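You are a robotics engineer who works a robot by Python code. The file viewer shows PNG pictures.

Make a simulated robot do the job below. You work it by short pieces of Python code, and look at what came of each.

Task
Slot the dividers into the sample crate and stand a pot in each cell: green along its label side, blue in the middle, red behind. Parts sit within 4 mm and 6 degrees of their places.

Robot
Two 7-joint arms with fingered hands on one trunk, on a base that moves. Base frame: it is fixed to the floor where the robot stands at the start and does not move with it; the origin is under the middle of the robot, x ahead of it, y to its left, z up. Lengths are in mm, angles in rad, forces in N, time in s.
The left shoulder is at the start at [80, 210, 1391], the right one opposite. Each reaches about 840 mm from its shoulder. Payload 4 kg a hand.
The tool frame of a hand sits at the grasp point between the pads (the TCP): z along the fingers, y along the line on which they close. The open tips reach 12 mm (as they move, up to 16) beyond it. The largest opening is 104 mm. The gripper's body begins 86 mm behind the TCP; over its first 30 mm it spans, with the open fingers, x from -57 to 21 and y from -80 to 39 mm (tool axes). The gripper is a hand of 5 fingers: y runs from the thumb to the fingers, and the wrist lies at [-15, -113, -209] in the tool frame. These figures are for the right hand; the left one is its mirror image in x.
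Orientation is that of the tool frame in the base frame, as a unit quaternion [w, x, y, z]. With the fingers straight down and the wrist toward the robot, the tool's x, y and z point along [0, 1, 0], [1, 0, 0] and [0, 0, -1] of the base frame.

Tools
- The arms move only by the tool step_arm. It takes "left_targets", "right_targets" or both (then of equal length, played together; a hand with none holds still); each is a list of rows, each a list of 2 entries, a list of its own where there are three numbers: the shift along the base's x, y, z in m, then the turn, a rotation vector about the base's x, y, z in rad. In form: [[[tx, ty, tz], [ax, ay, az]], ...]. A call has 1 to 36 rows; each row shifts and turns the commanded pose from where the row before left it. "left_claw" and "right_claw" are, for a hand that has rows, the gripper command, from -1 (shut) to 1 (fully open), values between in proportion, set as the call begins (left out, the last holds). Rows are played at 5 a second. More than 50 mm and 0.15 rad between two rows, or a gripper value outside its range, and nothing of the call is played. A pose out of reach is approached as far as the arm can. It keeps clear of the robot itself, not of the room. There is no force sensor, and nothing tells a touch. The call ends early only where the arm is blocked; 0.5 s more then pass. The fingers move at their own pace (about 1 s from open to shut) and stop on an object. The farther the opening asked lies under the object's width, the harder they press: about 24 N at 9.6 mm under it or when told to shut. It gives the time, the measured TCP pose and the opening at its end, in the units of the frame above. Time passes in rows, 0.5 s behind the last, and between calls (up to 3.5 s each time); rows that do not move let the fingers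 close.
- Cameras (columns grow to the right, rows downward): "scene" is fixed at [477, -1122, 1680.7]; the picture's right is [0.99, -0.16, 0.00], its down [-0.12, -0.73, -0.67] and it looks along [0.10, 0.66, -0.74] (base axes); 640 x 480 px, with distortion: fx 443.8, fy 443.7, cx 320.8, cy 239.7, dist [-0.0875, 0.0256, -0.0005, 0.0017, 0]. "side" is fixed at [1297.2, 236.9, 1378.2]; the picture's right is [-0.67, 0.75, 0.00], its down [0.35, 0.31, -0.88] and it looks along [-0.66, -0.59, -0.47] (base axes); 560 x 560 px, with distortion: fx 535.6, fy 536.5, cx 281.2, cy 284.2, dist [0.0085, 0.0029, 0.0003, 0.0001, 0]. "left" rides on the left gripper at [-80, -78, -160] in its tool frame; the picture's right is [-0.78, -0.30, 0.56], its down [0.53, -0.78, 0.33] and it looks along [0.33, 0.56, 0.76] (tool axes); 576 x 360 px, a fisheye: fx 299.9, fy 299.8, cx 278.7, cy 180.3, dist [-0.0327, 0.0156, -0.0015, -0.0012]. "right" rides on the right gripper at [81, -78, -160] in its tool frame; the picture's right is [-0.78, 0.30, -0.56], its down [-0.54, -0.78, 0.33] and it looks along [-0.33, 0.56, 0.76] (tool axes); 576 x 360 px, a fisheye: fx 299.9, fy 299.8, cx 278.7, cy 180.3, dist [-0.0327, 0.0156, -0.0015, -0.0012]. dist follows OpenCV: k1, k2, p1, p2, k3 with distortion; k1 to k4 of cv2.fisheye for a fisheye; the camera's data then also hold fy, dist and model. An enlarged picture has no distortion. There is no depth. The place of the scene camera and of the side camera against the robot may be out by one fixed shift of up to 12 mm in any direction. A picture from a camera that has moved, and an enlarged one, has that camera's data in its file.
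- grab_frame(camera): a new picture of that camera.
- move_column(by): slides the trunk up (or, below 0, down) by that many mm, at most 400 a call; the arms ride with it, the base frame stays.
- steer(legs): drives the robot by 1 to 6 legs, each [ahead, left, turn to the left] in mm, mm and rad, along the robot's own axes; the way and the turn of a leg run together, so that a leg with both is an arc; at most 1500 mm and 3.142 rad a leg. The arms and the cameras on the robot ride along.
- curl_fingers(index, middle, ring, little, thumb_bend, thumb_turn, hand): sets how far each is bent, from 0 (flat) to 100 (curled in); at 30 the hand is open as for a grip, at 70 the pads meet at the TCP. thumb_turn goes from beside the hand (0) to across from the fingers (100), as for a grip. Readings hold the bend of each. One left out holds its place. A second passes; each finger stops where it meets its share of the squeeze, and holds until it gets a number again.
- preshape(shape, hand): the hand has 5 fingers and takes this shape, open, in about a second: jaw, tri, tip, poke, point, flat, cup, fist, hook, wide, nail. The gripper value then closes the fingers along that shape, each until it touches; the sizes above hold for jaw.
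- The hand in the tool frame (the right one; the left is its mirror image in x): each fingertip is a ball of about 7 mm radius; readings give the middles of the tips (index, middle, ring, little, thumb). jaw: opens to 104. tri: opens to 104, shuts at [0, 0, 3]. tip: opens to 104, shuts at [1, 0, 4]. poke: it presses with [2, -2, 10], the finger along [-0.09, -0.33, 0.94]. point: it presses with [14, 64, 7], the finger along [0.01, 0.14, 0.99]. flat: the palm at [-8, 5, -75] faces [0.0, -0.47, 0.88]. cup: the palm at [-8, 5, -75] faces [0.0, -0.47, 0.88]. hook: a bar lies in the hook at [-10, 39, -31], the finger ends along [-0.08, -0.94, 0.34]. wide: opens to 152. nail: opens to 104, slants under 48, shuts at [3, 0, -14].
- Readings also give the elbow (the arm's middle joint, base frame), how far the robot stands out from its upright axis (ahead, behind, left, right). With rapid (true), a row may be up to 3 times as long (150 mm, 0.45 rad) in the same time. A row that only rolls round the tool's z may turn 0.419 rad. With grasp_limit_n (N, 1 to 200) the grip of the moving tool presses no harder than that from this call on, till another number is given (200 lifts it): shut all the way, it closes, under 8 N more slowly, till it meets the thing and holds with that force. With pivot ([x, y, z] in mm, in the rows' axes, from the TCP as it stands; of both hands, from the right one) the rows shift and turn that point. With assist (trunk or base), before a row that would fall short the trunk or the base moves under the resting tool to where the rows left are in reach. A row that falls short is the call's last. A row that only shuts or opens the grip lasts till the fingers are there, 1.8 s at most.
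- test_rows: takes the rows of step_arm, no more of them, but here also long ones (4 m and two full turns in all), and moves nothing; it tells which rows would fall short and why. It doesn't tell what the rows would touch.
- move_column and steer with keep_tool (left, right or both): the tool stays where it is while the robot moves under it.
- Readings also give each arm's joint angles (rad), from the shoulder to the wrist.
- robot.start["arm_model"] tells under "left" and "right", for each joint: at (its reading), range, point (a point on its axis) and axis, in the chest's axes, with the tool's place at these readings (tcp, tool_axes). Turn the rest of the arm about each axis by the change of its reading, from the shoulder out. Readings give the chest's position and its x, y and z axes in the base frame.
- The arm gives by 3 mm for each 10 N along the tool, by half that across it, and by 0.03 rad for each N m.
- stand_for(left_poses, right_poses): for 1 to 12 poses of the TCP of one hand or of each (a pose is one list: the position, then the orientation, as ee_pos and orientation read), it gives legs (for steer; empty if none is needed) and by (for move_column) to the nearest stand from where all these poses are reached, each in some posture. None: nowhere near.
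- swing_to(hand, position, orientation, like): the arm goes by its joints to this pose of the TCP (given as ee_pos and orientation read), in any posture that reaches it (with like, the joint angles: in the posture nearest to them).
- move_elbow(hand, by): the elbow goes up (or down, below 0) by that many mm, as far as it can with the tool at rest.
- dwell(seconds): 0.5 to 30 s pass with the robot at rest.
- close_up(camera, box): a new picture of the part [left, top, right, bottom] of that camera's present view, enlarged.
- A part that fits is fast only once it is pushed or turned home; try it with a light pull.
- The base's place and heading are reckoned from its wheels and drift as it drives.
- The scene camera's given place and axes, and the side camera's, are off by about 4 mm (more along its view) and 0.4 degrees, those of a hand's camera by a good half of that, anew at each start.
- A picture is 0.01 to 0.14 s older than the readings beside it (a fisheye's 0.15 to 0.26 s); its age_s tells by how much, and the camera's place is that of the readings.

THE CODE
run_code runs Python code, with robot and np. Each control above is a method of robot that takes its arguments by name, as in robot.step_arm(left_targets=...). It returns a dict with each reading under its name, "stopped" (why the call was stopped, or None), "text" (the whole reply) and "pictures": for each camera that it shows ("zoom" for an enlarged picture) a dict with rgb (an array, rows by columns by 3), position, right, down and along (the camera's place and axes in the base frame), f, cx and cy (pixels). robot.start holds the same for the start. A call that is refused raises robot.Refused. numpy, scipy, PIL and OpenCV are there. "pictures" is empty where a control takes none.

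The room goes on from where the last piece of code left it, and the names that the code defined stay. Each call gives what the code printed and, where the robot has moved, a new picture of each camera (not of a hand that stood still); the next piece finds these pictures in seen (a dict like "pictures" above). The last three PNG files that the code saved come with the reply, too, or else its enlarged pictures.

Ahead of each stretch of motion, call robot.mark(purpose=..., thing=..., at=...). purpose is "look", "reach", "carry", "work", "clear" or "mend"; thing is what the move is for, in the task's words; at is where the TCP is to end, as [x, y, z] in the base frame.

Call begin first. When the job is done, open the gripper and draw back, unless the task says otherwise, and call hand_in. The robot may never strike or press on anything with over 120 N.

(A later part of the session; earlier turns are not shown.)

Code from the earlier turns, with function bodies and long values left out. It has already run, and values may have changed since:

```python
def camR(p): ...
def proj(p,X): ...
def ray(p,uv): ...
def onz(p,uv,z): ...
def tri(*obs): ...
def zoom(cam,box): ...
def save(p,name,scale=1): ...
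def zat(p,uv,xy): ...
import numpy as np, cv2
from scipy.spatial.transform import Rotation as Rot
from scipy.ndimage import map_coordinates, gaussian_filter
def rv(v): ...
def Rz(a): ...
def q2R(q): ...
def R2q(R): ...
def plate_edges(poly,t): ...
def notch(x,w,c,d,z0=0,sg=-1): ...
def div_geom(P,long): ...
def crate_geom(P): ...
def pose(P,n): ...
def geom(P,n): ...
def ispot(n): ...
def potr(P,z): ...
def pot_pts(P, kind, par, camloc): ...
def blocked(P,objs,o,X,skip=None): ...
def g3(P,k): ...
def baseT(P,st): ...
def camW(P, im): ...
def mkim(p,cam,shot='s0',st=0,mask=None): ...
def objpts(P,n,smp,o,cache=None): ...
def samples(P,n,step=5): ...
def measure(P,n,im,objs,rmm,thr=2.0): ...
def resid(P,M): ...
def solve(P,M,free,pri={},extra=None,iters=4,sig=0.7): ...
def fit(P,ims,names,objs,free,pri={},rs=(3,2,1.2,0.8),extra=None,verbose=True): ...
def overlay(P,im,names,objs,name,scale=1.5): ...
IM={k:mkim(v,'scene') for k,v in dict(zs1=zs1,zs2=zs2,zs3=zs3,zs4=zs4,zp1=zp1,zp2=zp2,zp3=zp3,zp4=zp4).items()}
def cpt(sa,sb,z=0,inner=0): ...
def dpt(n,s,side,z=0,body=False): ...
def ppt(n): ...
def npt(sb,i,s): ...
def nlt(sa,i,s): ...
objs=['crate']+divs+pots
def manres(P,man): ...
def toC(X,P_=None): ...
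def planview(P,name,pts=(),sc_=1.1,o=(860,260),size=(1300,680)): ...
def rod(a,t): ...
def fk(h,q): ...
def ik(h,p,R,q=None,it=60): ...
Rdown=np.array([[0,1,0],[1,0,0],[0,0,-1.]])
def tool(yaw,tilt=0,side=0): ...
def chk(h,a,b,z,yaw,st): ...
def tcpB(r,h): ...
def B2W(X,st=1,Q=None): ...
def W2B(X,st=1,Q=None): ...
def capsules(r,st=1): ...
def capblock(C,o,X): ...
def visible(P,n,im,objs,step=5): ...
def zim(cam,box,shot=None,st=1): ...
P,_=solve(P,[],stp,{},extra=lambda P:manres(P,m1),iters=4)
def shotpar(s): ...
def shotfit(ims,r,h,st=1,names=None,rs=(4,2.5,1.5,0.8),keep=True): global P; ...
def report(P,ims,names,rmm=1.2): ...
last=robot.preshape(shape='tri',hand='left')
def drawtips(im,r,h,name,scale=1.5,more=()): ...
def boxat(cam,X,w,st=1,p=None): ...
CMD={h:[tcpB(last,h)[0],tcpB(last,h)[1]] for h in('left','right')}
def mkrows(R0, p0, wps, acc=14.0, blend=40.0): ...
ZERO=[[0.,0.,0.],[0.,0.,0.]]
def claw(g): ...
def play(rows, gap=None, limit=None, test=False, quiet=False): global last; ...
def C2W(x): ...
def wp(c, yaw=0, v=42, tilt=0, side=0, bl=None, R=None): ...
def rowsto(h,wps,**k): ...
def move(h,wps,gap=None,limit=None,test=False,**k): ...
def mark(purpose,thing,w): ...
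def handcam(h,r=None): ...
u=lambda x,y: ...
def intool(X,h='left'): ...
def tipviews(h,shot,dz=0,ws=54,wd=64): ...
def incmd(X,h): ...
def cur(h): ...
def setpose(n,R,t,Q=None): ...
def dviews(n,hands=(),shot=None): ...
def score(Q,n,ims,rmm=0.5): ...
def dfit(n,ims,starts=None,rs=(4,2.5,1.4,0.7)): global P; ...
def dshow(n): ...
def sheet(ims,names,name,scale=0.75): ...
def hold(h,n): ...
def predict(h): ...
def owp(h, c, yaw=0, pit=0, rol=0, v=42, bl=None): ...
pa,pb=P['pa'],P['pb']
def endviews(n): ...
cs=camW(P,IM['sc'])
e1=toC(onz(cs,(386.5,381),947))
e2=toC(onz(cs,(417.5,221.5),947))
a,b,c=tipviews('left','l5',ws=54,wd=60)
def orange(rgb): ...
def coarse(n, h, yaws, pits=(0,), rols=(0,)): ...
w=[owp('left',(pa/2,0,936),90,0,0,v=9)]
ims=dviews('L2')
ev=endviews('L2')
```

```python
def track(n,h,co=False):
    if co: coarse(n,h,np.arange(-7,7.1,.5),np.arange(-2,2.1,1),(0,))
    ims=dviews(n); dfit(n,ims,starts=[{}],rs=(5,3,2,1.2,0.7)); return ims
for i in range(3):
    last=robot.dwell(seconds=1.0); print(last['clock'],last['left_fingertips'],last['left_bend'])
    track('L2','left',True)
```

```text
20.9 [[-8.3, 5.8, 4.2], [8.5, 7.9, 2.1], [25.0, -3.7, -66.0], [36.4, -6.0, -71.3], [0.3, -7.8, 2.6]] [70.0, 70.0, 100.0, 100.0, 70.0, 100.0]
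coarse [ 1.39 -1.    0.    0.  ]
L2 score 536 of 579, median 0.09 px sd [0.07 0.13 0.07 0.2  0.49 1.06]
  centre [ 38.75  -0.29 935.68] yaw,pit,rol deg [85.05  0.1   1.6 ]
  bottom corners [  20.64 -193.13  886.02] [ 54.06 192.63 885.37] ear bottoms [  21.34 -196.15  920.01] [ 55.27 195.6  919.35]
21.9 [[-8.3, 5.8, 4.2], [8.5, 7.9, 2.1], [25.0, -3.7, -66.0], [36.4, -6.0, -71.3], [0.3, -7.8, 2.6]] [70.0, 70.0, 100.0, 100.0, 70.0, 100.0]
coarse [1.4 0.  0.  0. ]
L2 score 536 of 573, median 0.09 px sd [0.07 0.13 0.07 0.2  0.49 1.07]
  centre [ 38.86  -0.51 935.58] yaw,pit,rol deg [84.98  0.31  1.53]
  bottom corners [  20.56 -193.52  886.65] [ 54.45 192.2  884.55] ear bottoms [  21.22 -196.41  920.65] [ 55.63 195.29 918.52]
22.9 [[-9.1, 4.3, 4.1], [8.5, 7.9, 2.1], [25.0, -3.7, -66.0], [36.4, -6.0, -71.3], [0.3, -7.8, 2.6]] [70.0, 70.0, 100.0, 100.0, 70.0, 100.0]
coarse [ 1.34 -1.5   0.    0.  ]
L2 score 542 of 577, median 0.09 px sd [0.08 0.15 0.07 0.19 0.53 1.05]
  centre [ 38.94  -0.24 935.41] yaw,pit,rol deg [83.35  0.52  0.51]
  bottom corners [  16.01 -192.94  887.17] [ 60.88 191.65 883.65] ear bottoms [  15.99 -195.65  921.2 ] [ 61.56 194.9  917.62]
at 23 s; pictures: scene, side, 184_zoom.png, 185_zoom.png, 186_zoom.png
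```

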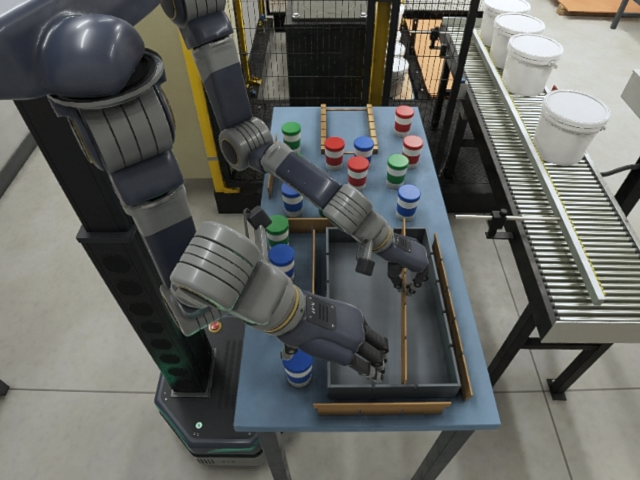

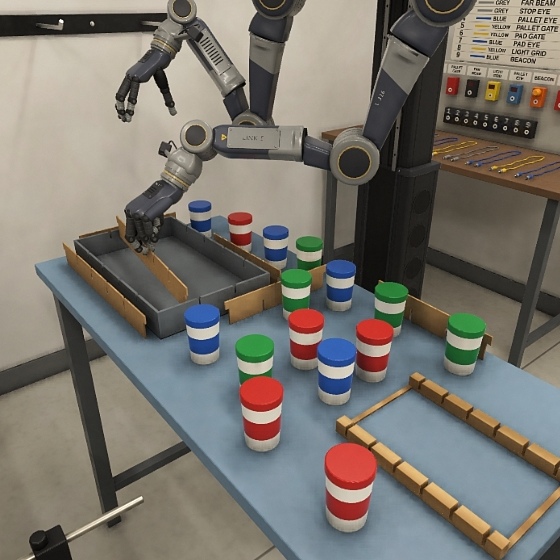

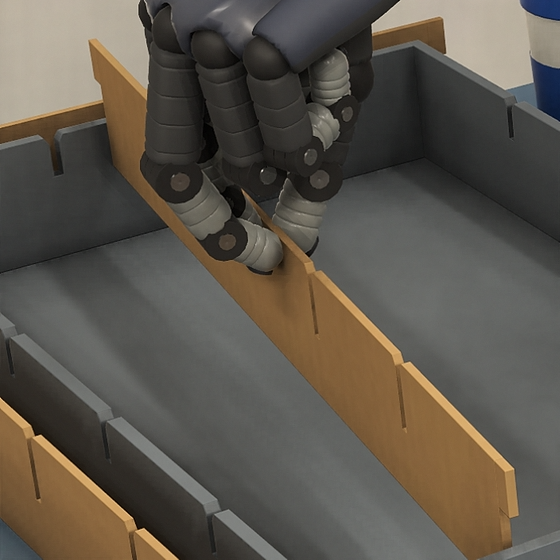

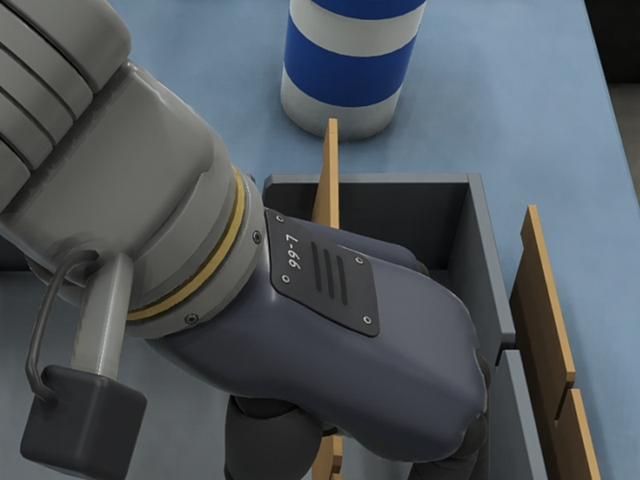

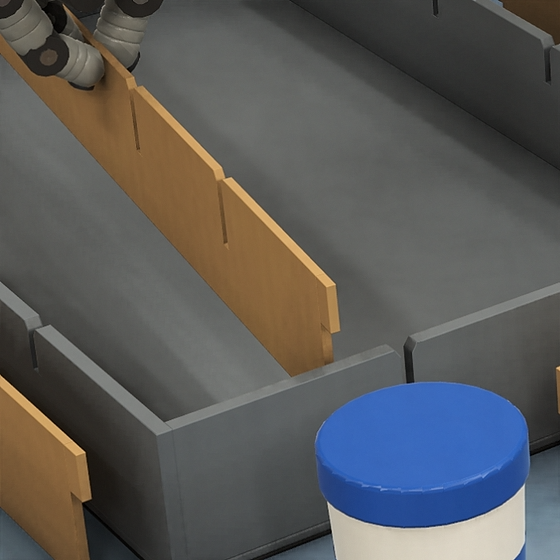

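```python
robot.mark(purpose='mend',thing='long divider',at=[round(float(x),1) for x in CMD['left'][1]])
last=robot.curl_fingers(index=70.5,middle=70.5,thumb_bend=70.5,hand='left')
print(last['clock'],last['left_fingertips'],last['left_bend'],last['left_shape'])
track('L2','left',True)
for i in range(2):
    last=robot.dwell(seconds=1.0); print(last['clock'],last['left_fingertips'],last['left_bend'])
    track('L2','left',True)
a,b,c=tipviews('left','l5',ws=54,wd=60)
```

```text
24.1 [[-7.8, 9.2, 3.7], [12.2, 7.0, 4.0], [25.0, -3.7, -66.0], [36.4, -6.0, -71.3], [0.3, -7.8, 2.6]] [68.0, 70.0, 100.0, 100.0, 70.0, 100.0] fingers
coarse [ 1.17  7.   -2.    0.  ]
L2 score 214 of 311, median 0.26 px sd [0.18 0.31 0.15 1.2  1.23 1.81]
  centre [ 40.42   3.96 934.36] yaw,pit,rol deg [90.93 -2.7   0.78]
  bottom corners [  42.86 -187.06  875.3 ] [ 36.55 199.67 893.54] ear bottoms [  43.4  -191.65  909.11] [ 36.99 201.07 927.64]
25.1 [[-7.9, 8.0, 4.3], [10.7, 7.6, 3.5], [25.0, -3.7, -66.0], [36.4, -6.0, -71.3], [2.2, -7.7, 2.6]] [69.0, 70.0, 100.0, 100.0, 69.0, 100.0]
coarse [1.17 0.5  1.   0.  ]
L2 score 56 of 122, median 0.56 px sd [0.19 0.28 0.26 0.83 2.16 4.92]
  centre [ 40.42   2.01 932.92] yaw,pit,rol deg [91.98 -1.29  3.1 ]
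  bottom corners [  44.37 -190.4   878.64] [ 30.98 196.48 887.38] ear bottoms [  46.34 -194.1   912.51] [ 32.74 198.78 921.39]
26.1 [[-7.9, 8.0, 4.3], [10.7, 7.6, 3.5], [25.0, -3.7, -66.0], [36.4, -6.0, -71.3], [2.2, -7.7, 2.6]] [69.0, 70.0, 100.0, 100.0, 69.0, 100.0]
coarse [1.16 0.   0.   0.  ]
L2 score 58 of 166, median 0.75 px sd [0.16 0.23 0.23 0.67 1.97 4.06]
  centre [ 39.28  -0.5  931.09] yaw,pit,rol deg [92.51 -0.95  2.26]
  bottom corners [  45.75 -193.15  877.93] [ 28.78 193.63 884.35] ear bottoms [  47.25 -196.65  911.85] [ 30.02 196.13 918.37]
at 26 s; pictures: scene, left, side, 215_zoom.png, 216_zoom.png, 217_zoom.png
```

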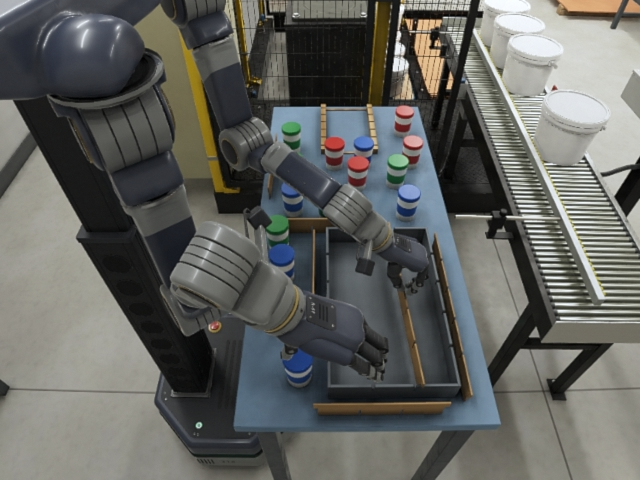

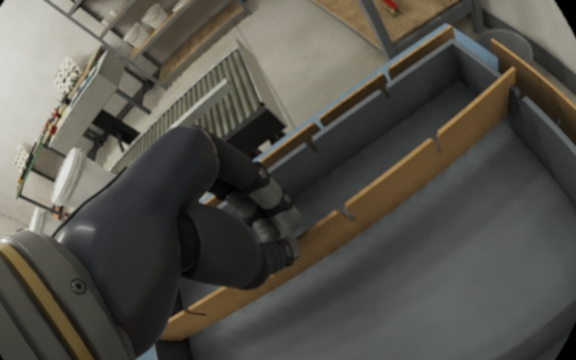

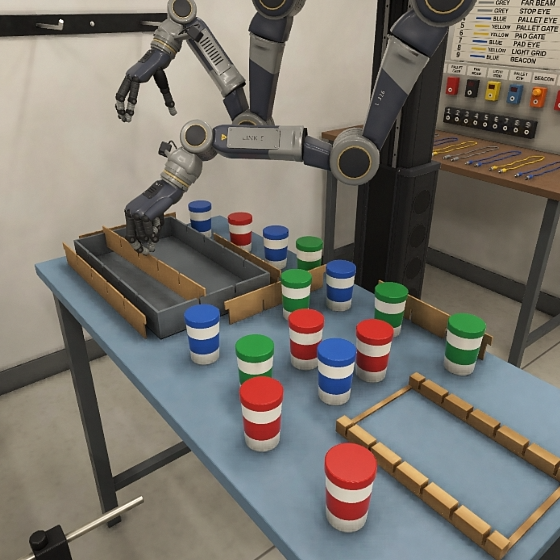

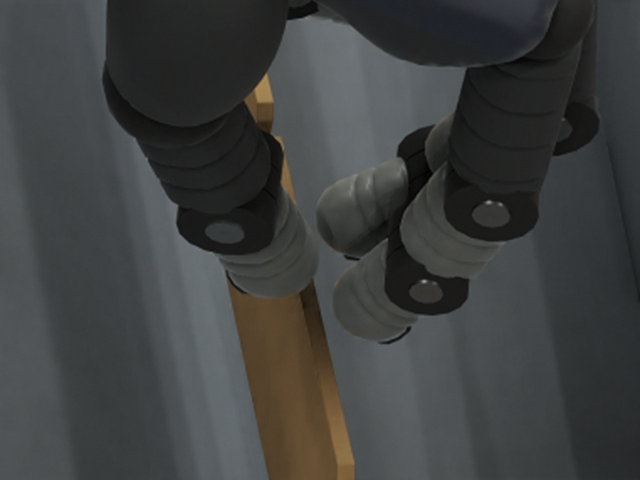

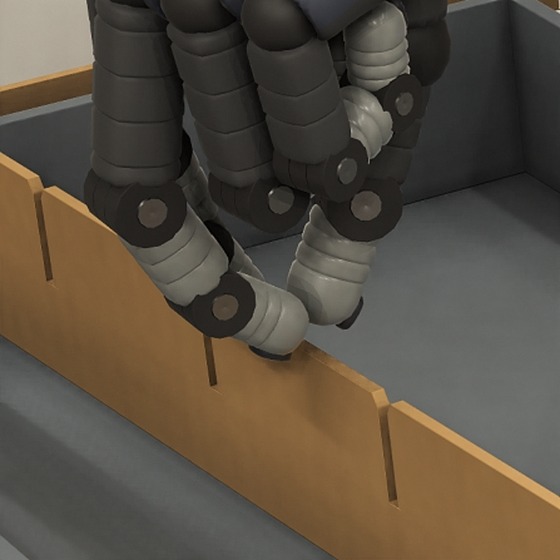

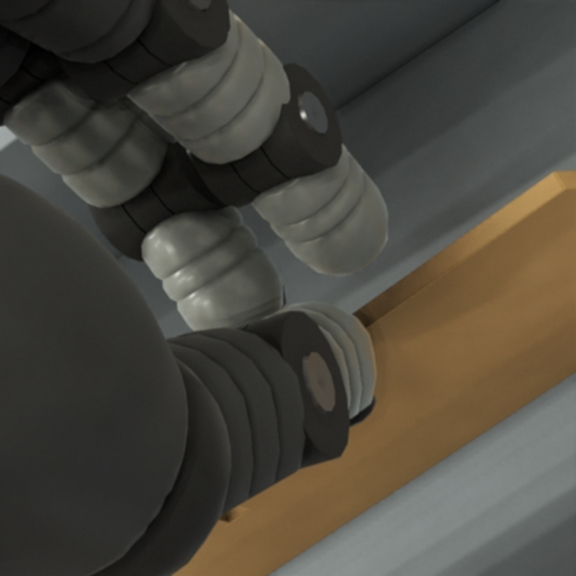

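```python
setpose('L2',Rz(P['crate.yaw']+np.radians(92)),C2W((39,0,920.8)))
coarse('L2','left',np.arange(-7,7.1,.5),(-1,0,1),(-10,-5,0,5,10))
ims=dviews('L2'); dfit('L2',ims,starts=[{},{'x':3},{'x':-3}],rs=(6,4,2.5,1.4,0.7))
ev=endviews('L2'); dfit('L2',ims+ev,rs=(1.5,0.7)); sheet(ev,['L2','crate'],'a.png',1)
print(cur('left'), np.degrees(Rot.from_matrix(Rz(-P['crate.yaw'])@baseT(P,1)[0]@CMD['left'][0]@Rdown.T).as_rotvec()))
```

```text
coarse [1.42 1.   0.   0.  ]
L2 score 455 of 531, median 0.23 px sd [0.07 0.11 0.06 0.28 0.48 1.38]
  centre [ 38.78  -0.56 920.78] yaw,pit,rol deg [93.34  0.02  0.3 ]
  bottom corners [  49.79 -193.87  870.84] [ 27.23 192.69 870.71] ear bottoms [  50.15 -196.84  904.84] [ 27.23 195.7  904.71]
L2 score 560 of 664, median 0.24 px sd [0.05 0.08 0.05 0.18 0.3  1.08]
  centre [ 38.79  -0.52 920.73] yaw,pit,rol deg [93.35  0.02  0.33]
  bottom corners [  49.81 -193.83  870.8 ] [ 27.19 192.72 870.66] ear bottoms [  50.18 -196.8   904.8 ] [ 27.21 195.74 904.66]
[ 42.59  -0.46 932.56] [-2.05 -3.51 -2.54]
at 26 s; pictures: a.png
```

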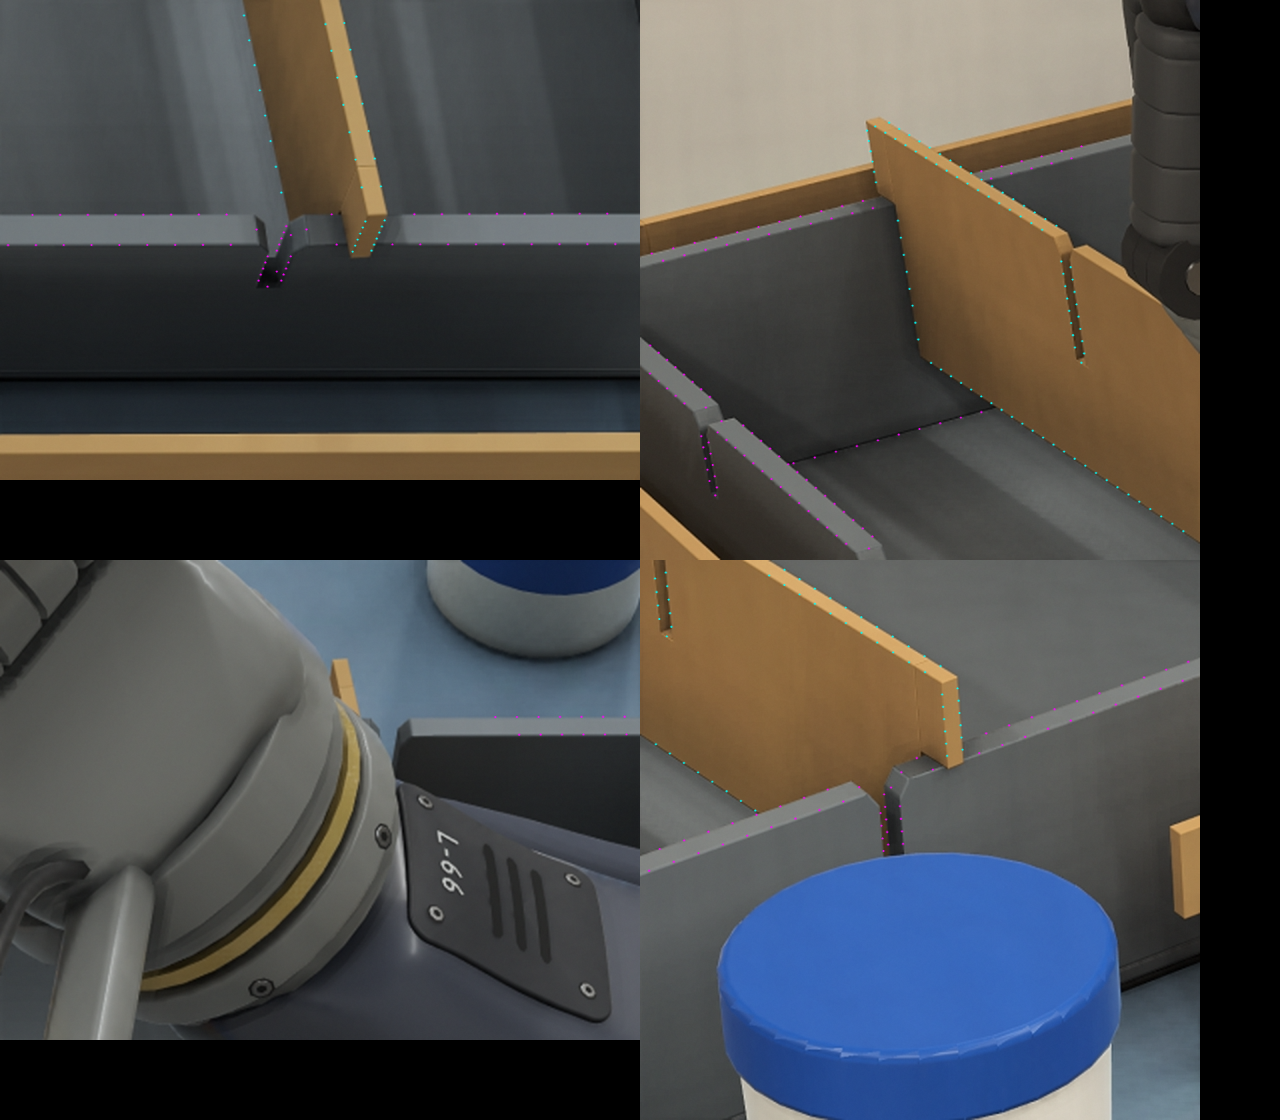

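```python
w=[wp((42.4,-1.0,914.5),0,v=9)]
mark('mend','long divider',w[-1])
play({'left':[ZERO]+rowsto('left',w)},{'left':13},limit=200)
print(last['left_fingertips'],last['left_bend'],last['left_shape'])
last=robot.curl_fingers(index=72,middle=72,thumb_bend=72,hand='left')
print(last['clock'],last['left_fingertips'],last['left_bend'],last['left_finger_gap'])
track('L2','left')
a,b,c=tipviews('left','l5',ws=54,wd=60)
```

```text
left 4 rows; t=27.5 stopped None | at C [ 40.23  -1.56 916.7 ] err [-2.23 -0.22  2.2 ] [-1.3   1.52 -4.38] gap 13.8 chest z 1391.0
[[-9.4, 13.1, 4.3], [8.6, 14.1, 4.1], [25.0, -6.9, -54.1], [37.2, -7.7, -62.0], [0.7, -15.5, 2.4]] [65.0, 65.0, 95.0, 96.0, 64.0, 100.0] tri
28.6 [[-6.0, 5.3, 3.3], [12.1, 2.9, 0.4], [25.0, -6.9, -54.1], [37.2, -7.7, -62.0], [-1.4, -8.1, 2.0]] [71.0, 72.0, 95.0, 96.0, 70.0, 100.0] 0.0
L2 score 116 of 261, median 0.71 px sd [0.13 0.24 0.12 0.75 0.92 2.68]
  centre [ 36.88  -0.88 922.4 ] yaw,pit,rol deg [94.46 -0.85 -7.44]
  bottom corners [  58.34 -192.64  869.95] [ 28.23 193.35 875.69] ear bottoms [  54.22 -196.47  903.62] [ 23.64 195.5  909.44]
at 29 s; pictures: scene, left, side, 239_zoom.png, 240_zoom.png, 241_zoom.png
```

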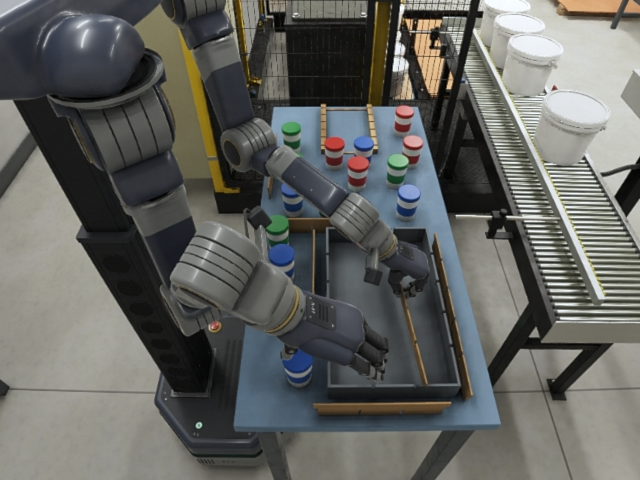

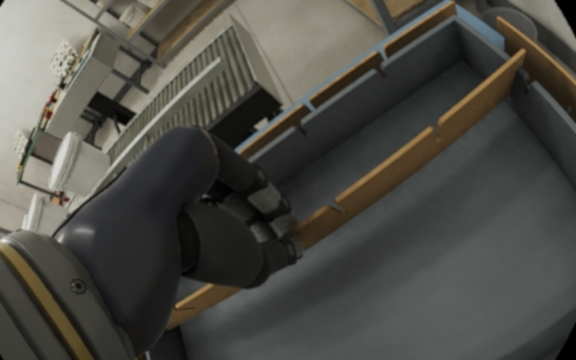

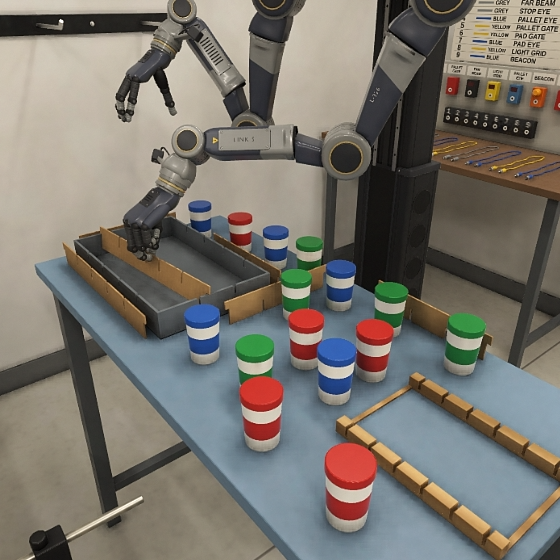

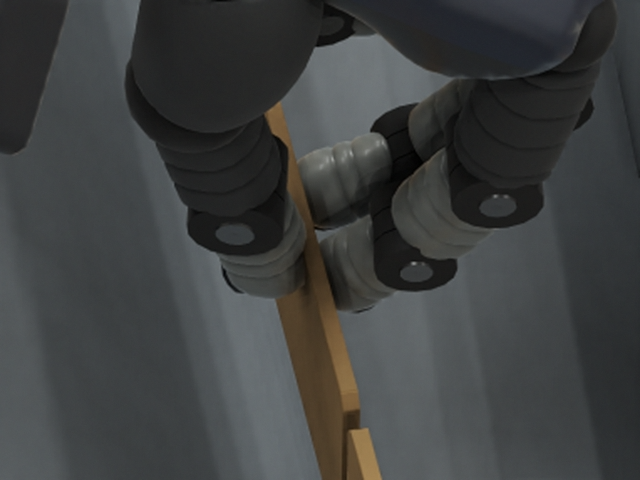

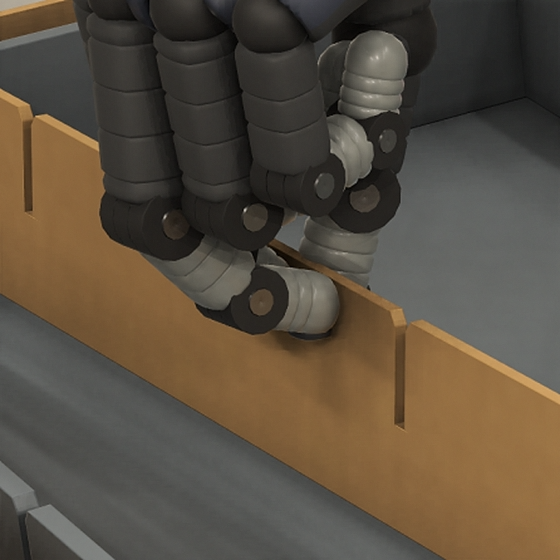

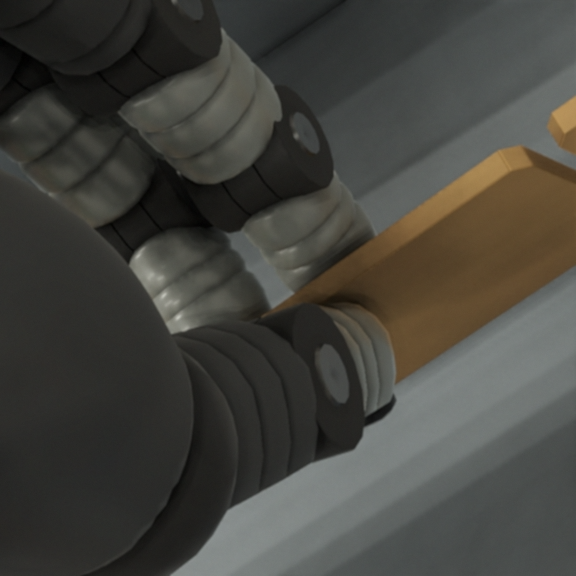

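```python
def track(n,h,co=None,show=False):
    if co is not None: coarse(n,h,np.arange(-co,co+.1,.5),np.arange(-3,3.1,1),(-8,-4,0,4,8))
    ims=dviews(n); dfit(n,ims,starts=[{}] if co is None else [{},{'x':2.5},{'x':-2.5}],rs=(5,3,2,1.2,0.7))
    if show: sheet(ims,[n],'s.png',0.6)
    return ims
track('L2','left',6)
for i in range(2):
    last=robot.dwell(seconds=1.0); print(last['clock'],last['left_fingertips'],last['left_bend'])
    track('L2','left',3,show=True)
```

```text
coarse [ 1.38  0.5   0.   -4.  ]
L2 score 273 of 418, median 0.31 px sd [0.09 0.17 0.07 0.45 0.53 1.65]
  centre [ 36.63  -2.24 921.31] yaw,pit,rol deg [95.47 -0.38 -7.12]
  bottom corners [  61.22 -194.04  870.42] [ 24.32 191.4  872.98] ear bottoms [  57.34 -197.65  904.14] [ 19.86 193.76 906.73]
29.6 [[-6.0, 5.3, 3.3], [10.2, 3.0, 0.3], [25.0, -6.9, -54.1], [37.2, -7.7, -62.0], [-1.4, -8.1, 2.0]] [71.0, 72.0, 95.0, 96.0, 70.0, 100.0]
coarse [ 1.37  0.5   0.   -4.  ]
L2 score 275 of 397, median 0.21 px sd [0.09 0.17 0.08 0.44 0.52 1.73]
  centre [ 37.49  -2.44 921.52] yaw,pit,rol deg [95.98 -0.35 -6.03]
  bottom corners [  62.87 -194.14  870.62] [ 22.5  190.96 872.98] ear bottoms [  59.65 -197.7   904.41] [ 18.66 193.37 906.81]
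30.6 [[-6.0, 5.3, 3.3], [10.2, 3.0, 0.3], [25.0, -6.9, -54.1], [37.2, -7.7, -62.0], [-1.4, -8.1, 2.0]] [71.0, 72.0, 95.0, 96.0, 70.0, 100.0]
coarse [ 1.37  0.    0.   -4.  ]
L2 score 281 of 327, median 0.09 px sd [0.11 0.22 0.1  0.61 0.65 1.96]
  centre [ 39.13  -0.66 923.13] yaw,pit,rol deg [96.28 -0.09 -5.67]
  bottom corners [  65.2  -192.49  873.06] [ 22.86 192.4  873.68] ear bottoms [  62.2  -195.89  906.89] [ 19.2  194.96 907.52]
at 31 s; pictures: scene, side, s.png
```

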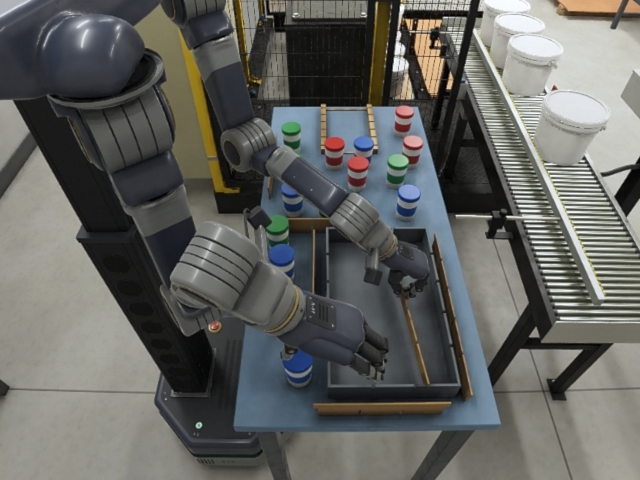

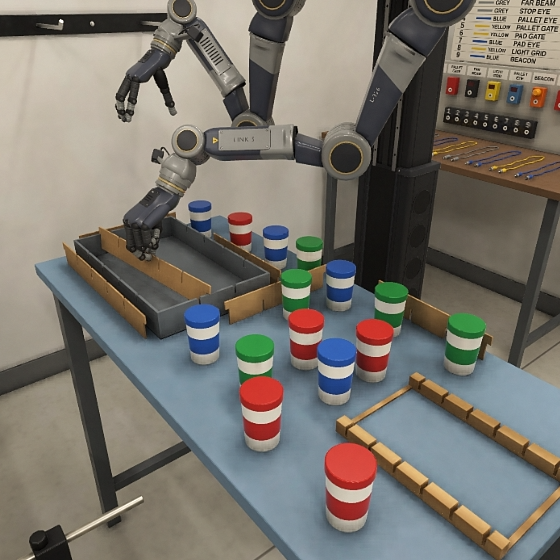

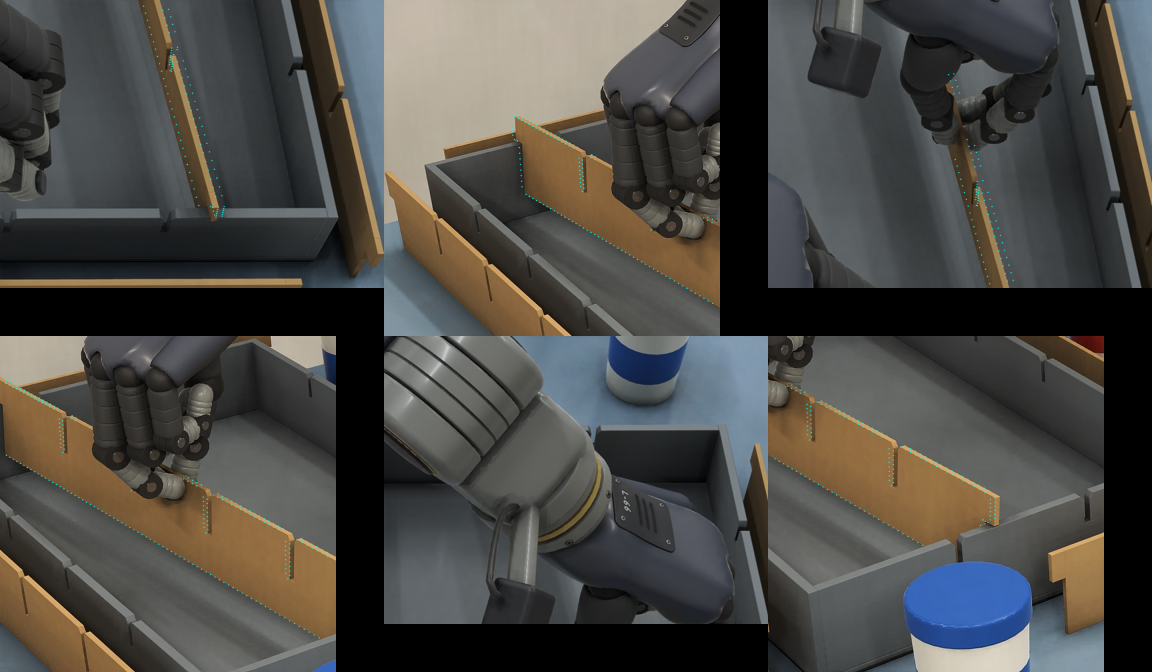

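```python
def orangeness(im):
    if 'or' not in im:
        g=im['g']; r,gr,b=g[...,0],g[...,1],g[...,2]
        im['or']=((r-b)/(r+b+12)>0.2)&(gr>0.5*r)&(gr<0.92*r)
    return im['or']
def rendermask(P,n,im):
    c=camW(P,im); R,t=pose(P,n); m=np.zeros(im['g'].shape[:2],np.uint8)
    for lo,hi in geom(P,n)[1]:
        X=np.array([[x,y,z] for x in(lo[0],hi[0]) for y in(lo[1],hi[1]) for z in(lo[2],hi[2])])@R.T+t
        if ((X-c['position'])@c['along']<10).any(): continue
        cv2.fillConvexPoly(m,cv2.convexHull(np.clip(proj(c,X)*16,-1e6,1e6).astype(np.int32)),1,cv2.LINE_8,4)
    return m
def measure_sil(P,n,im,rmm):
    v=visible(P,n,im,objs)
    if v is None or len(v[1])==0: return None
    smp,uv,t2,sc_=v; nn=np.c_[-t2[:,1],t2[:,0]]; m=rendermask(P,n,im)
    look=lambda I,p:map_coordinates(I,[p[...,1],p[...,0]],order=0,mode='nearest')
    a,b=look(m,uv+2.2*nn).astype(int),look(m,uv-2.2*nn).astype(int); sil=a!=b
    nn=nn*np.where(a>b,-1,1)[:,None]
    Rm=int(np.ceil(rmm*sc_.max())); s=np.arange(-Rm-3,Rm+4)
    O=look(orangeness(im).astype(np.uint8),uv[:,None]+nn[:,None]*s[None,:,None]).astype(bool)
    tr=O[:,:-5]&O[:,1:-4]&O[:,2:-3]&~O[:,3:-2]&~O[:,4:-1]&~O[:,5:]; ss=s[2:-3]+.5
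    d=np.where(tr,np.abs(ss)[None],1e9); j=d.argmin(1); ok=sil&(d.min(1)<=rmm*sc_)
    if not ok.any(): return None
    return dict(n=n,im=im,smp=(smp[0][ok],smp[1][ok]),m=(uv+nn*ss[j][:,None])[ok],nn=nn[ok],w=np.ones(ok.sum()),sc=sc_[ok])
def silfit(Q,n,ims,rs=(14,9,5,3,2)):
    fr=[n+'.'+k for k in('x','y','z','yaw','pit','rol')]
    for r in rs:
        M=[m for im in ims for m in [measure_sil(Q,n,im,r)] if m is not None]
        Q,_=solve(Q,M,fr,{},iters=3,sig=max(r*0.6,0.8))
    return Q
def track(n,h=None,co=None,show=False,ims=None):
    global P
    if co is not None: coarse(n,h,np.arange(-co,co+.1,1),np.arange(-3,3.1,1.5),(0,))
    ims=ims or dviews(n); P=silfit(P,n,ims); dfit(n,ims,rs=(1.0,0.6))
    if show: sheet(ims,[n],'s.png',0.6)
    return ims
track('L2',show=True)
last=robot.dwell(seconds=1.0); print(last['clock'],last['left_fingertips'],last['left_bend'])
ims=track('L2',show=True)
```

```text
L2 score 403 of 471, median 0.24 px sd [0.07 0.12 0.06 0.31 0.43 1.57]
  centre [ 36.6   -1.07 920.96] yaw,pit,rol deg [96.36  0.   -6.38]
  bottom corners [  63.58 -192.86  871.28] [ 20.67 191.96 871.26] ear bottoms [  60.16 -196.26  905.07] [ 16.58 194.53 905.05]
31.6 [[-6.0, 5.3, 3.3], [10.2, 3.0, 0.3], [25.0, -6.9, -54.1], [37.2, -7.7, -62.0], [-1.4, -8.1, 2.0]] [71.0, 72.0, 95.0, 96.0, 70.0, 100.0]
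L2 score 398 of 470, median 0.24 px sd [0.07 0.12 0.06 0.32 0.44 1.63]
  centre [ 36.62  -1.15 920.97] yaw,pit,rol deg [96.36 -0.01 -6.34]
  bottom corners [  63.54 -192.94  871.24] [ 20.67 191.89 871.31] ear bottoms [  60.14 -196.34  905.03] [ 16.6  194.45 905.1 ]
at 32 s; pictures: scene, side, s.png
```

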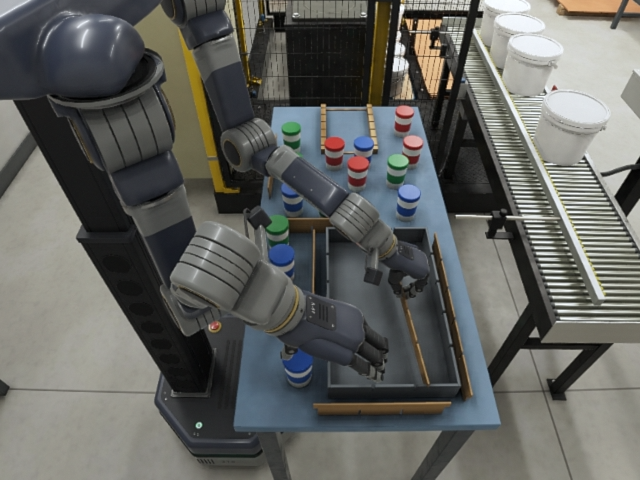

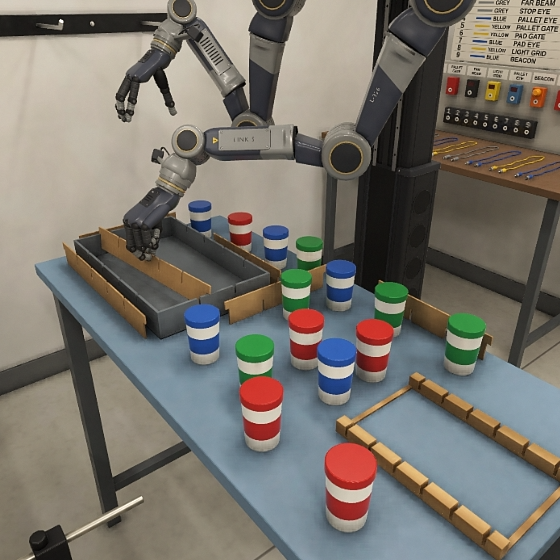

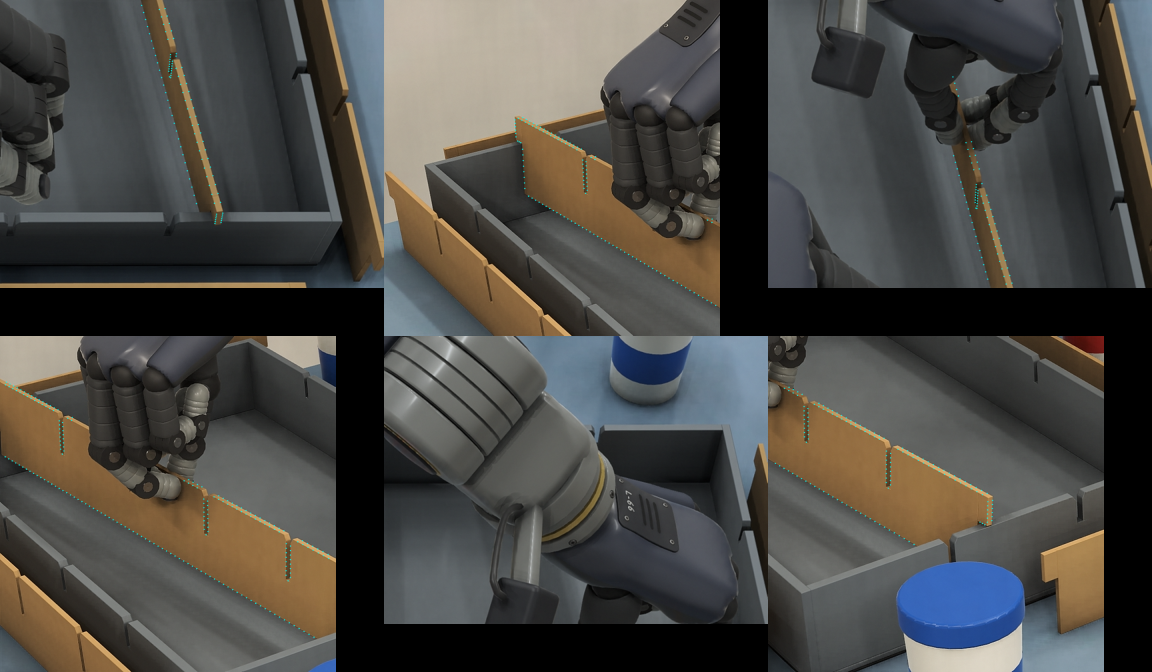

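```python
hold('left','L2')
w=[owp('left',(37,-0.8,925),96,0,-5.5,v=8,bl=2),owp('left',(pa/2,0,926),90,0,0,v=10)]
mark('carry','long divider',w[-1])
move('left',w); print(last['left_fingertips'],last['left_bend'])
predict('left'); track('L2',co=8)
last=robot.dwell(seconds=0.7); print(last['clock'],last['left_fingertips'],last['left_bend'])
ims=track('L2',show=True)
```

```text
in hand [-0.15 -5.78 -6.47]
left 6 rows; t=33.1 stopped None | at C [ 42.45  -0.2  921.5 ] err [-1.41  0.51  2.56] [ 0.87 -0.43  3.97] gap 0.0 chest z 1391.0
[[-6.0, 5.3, 3.3], [10.2, 3.0, 0.3], [25.0, -6.9, -54.1], [37.2, -7.7, -62.0], [-1.4, -8.1, 2.0]] [71.0, 72.0, 95.0, 96.0, 70.0, 100.0]
coarse [ 1.29  2.   -1.5   0.  ]
L2 score 415 of 482, median 0.13 px sd [0.07 0.12 0.06 0.29 0.47 1.37]
  centre [ 38.61  -0.19 925.05] yaw,pit,rol deg [92.4  -1.23  0.06]
  bottom corners [  46.61 -192.51  870.91] [ 30.41 194.27 879.2 ] ear bottoms [  46.81 -196.24  904.84] [ 30.35 196.54 913.26]
33.8 [[-6.0, 5.3, 3.3], [10.2, 3.0, 0.3], [25.0, -6.9, -54.1], [37.2, -7.7, -62.0], [-1.4, -8.1, 2.0]] [71.0, 72.0, 95.0, 96.0, 70.0, 100.0]
L2 score 415 of 477, median 0.12 px sd [0.07 0.12 0.06 0.29 0.48 1.37]
  centre [ 38.6   -0.34 924.9 ] yaw,pit,rol deg [92.2  -1.22  0.05]
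  bottom corners [  45.93 -192.69  870.78] [ 31.09 194.15 879.04] ear bottoms [  46.1  -196.41  904.71] [ 31.03 196.42 913.09]
at 34 s; pictures: scene, left, side, s.png
```

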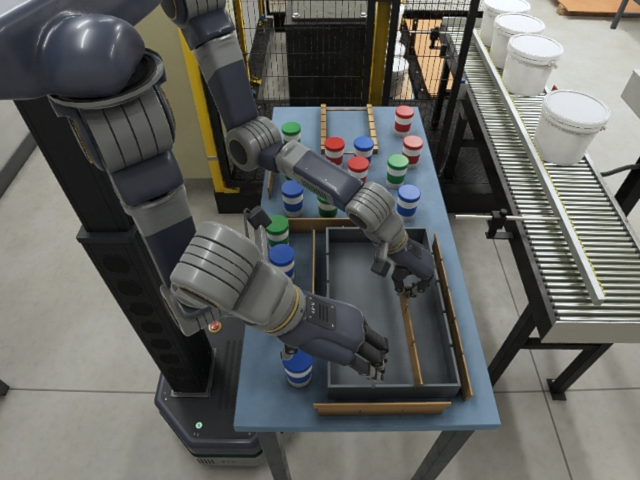

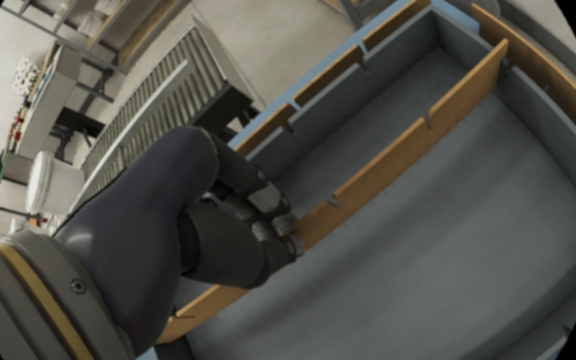

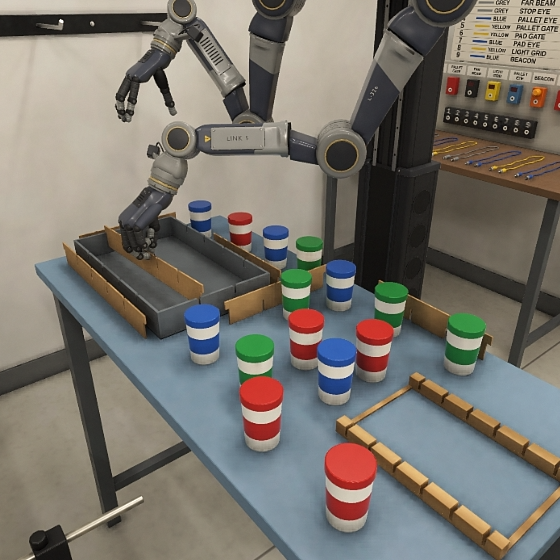

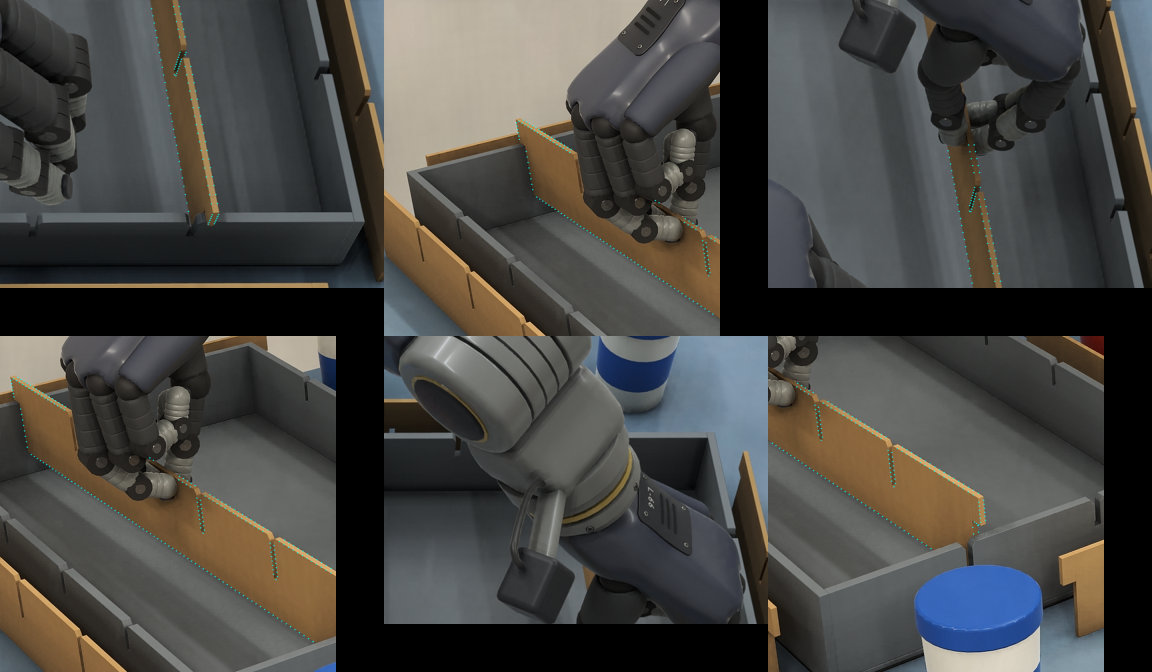

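```python
hold('left','L2')
w=[owp('left',(pa/2,0,925),90,0,0,v=5)]
mark('carry','long divider',w[-1])
move('left',w); print(last['left_fingertips'],last['left_bend'])
predict('left'); ims=track('L2',co=4,show=True)
```

```text
in hand [-0.5  -5.93 -5.34]
left 3 rows; t=34.6 stopped None | at C [ 43.36  -0.87 921.2 ] err [-0.92 -0.24  2.15] [0.28 0.64 1.88] gap 0.0 chest z 1391.0
[[-6.0, 5.3, 3.3], [10.2, 3.0, 0.3], [25.0, -6.9, -54.1], [37.2, -7.7, -62.0], [-2.5, -8.2, 4.0]] [71.0, 72.0, 95.0, 96.0, 70.0, 100.0]
coarse [ 1.26  0.   -1.5   0.  ]
L2 score 449 of 488, median 0.10 px sd [0.08 0.13 0.07 0.28 0.48 1.28]
  centre [ 39.18  -0.71 925.42] yaw,pit,rol deg [90.16 -1.29  0.27]
  bottom corners [  39.48 -193.15  871.09] [ 38.4  193.96 879.78] ear bottoms [  39.65 -196.91  905.02] [ 38.55 196.2  913.84]
at 35 s; pictures: scene, side, s.png
```

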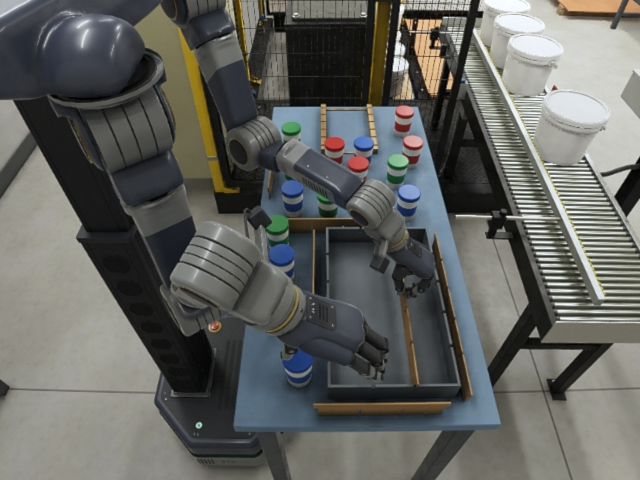

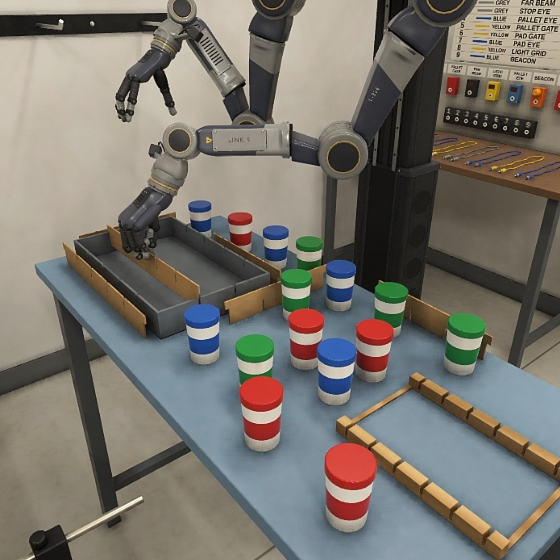

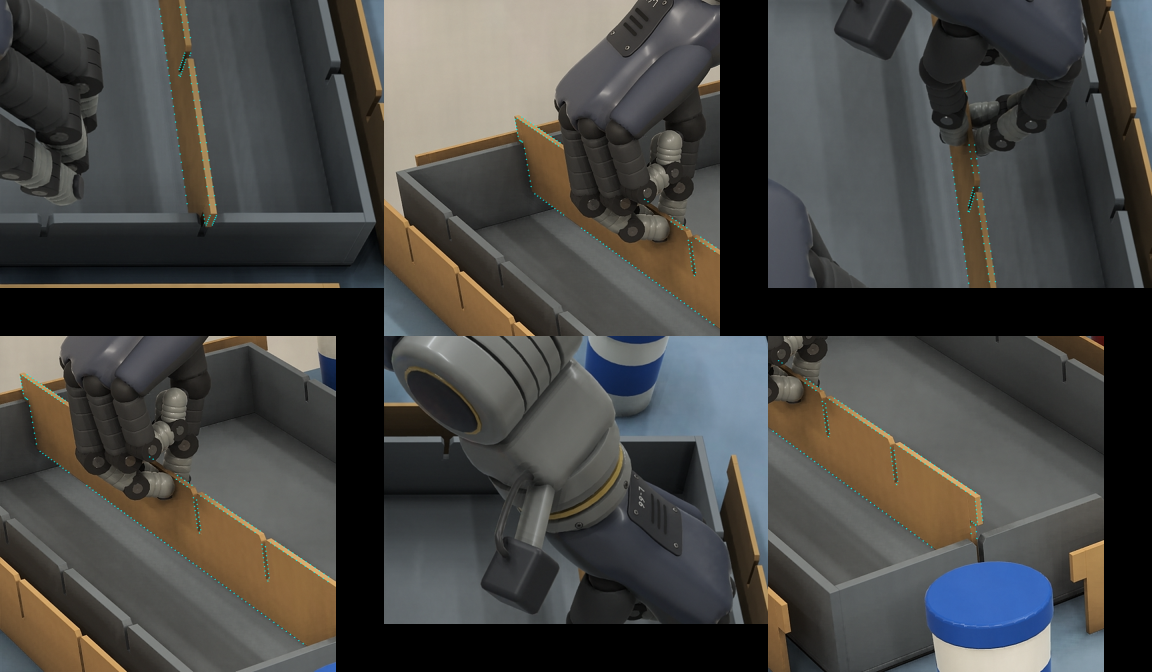

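```python
hold('left','L2')
w=[owp('left',(pa/2,-0.3,917),90,-0.6,0,v=6,bl=2),owp('left',(pa/2,0,904.8),90,0,0,v=6)]
mark('work','long divider',w[-1])
move('left',w); print(last['left_fingertips'],last['left_bend'])
predict('left'); ims=track('L2')
ev=endviews('L2'); sheet(ev,['L2','crate'],'a.png',0.8)
```

```text
in hand [-1.18 -5.61 -5.77]
left 4 rows; t=35.7 stopped None | at C [ 42.28   0.28 901.8 ] err [-1.66  0.47  3.35] [1.33 1.   1.53] gap 0.0 chest z 1391.0
[[-6.0, 5.3, 3.3], [10.2, 3.0, 0.3], [25.0, -6.9, -54.1], [37.2, -7.7, -62.0], [-2.5, -8.2, 4.0]] [71.0, 72.0, 95.0, 96.0, 70.0, 100.0]
L2 score 314 of 333, median 0.08 px sd [0.09 0.2  0.08 0.33 0.61 4.28]
  centre [ 38.64   0.44 904.71] yaw,pit,rol deg [89.99  0.03  0.34]
  bottom corners [  38.31 -193.19  854.8 ] [ 38.38 194.02 854.61] ear bottoms [  38.51 -196.17  888.8 ] [ 38.58 197.04 888.61]
at 36 s; pictures: scene, left, side, a.png
```

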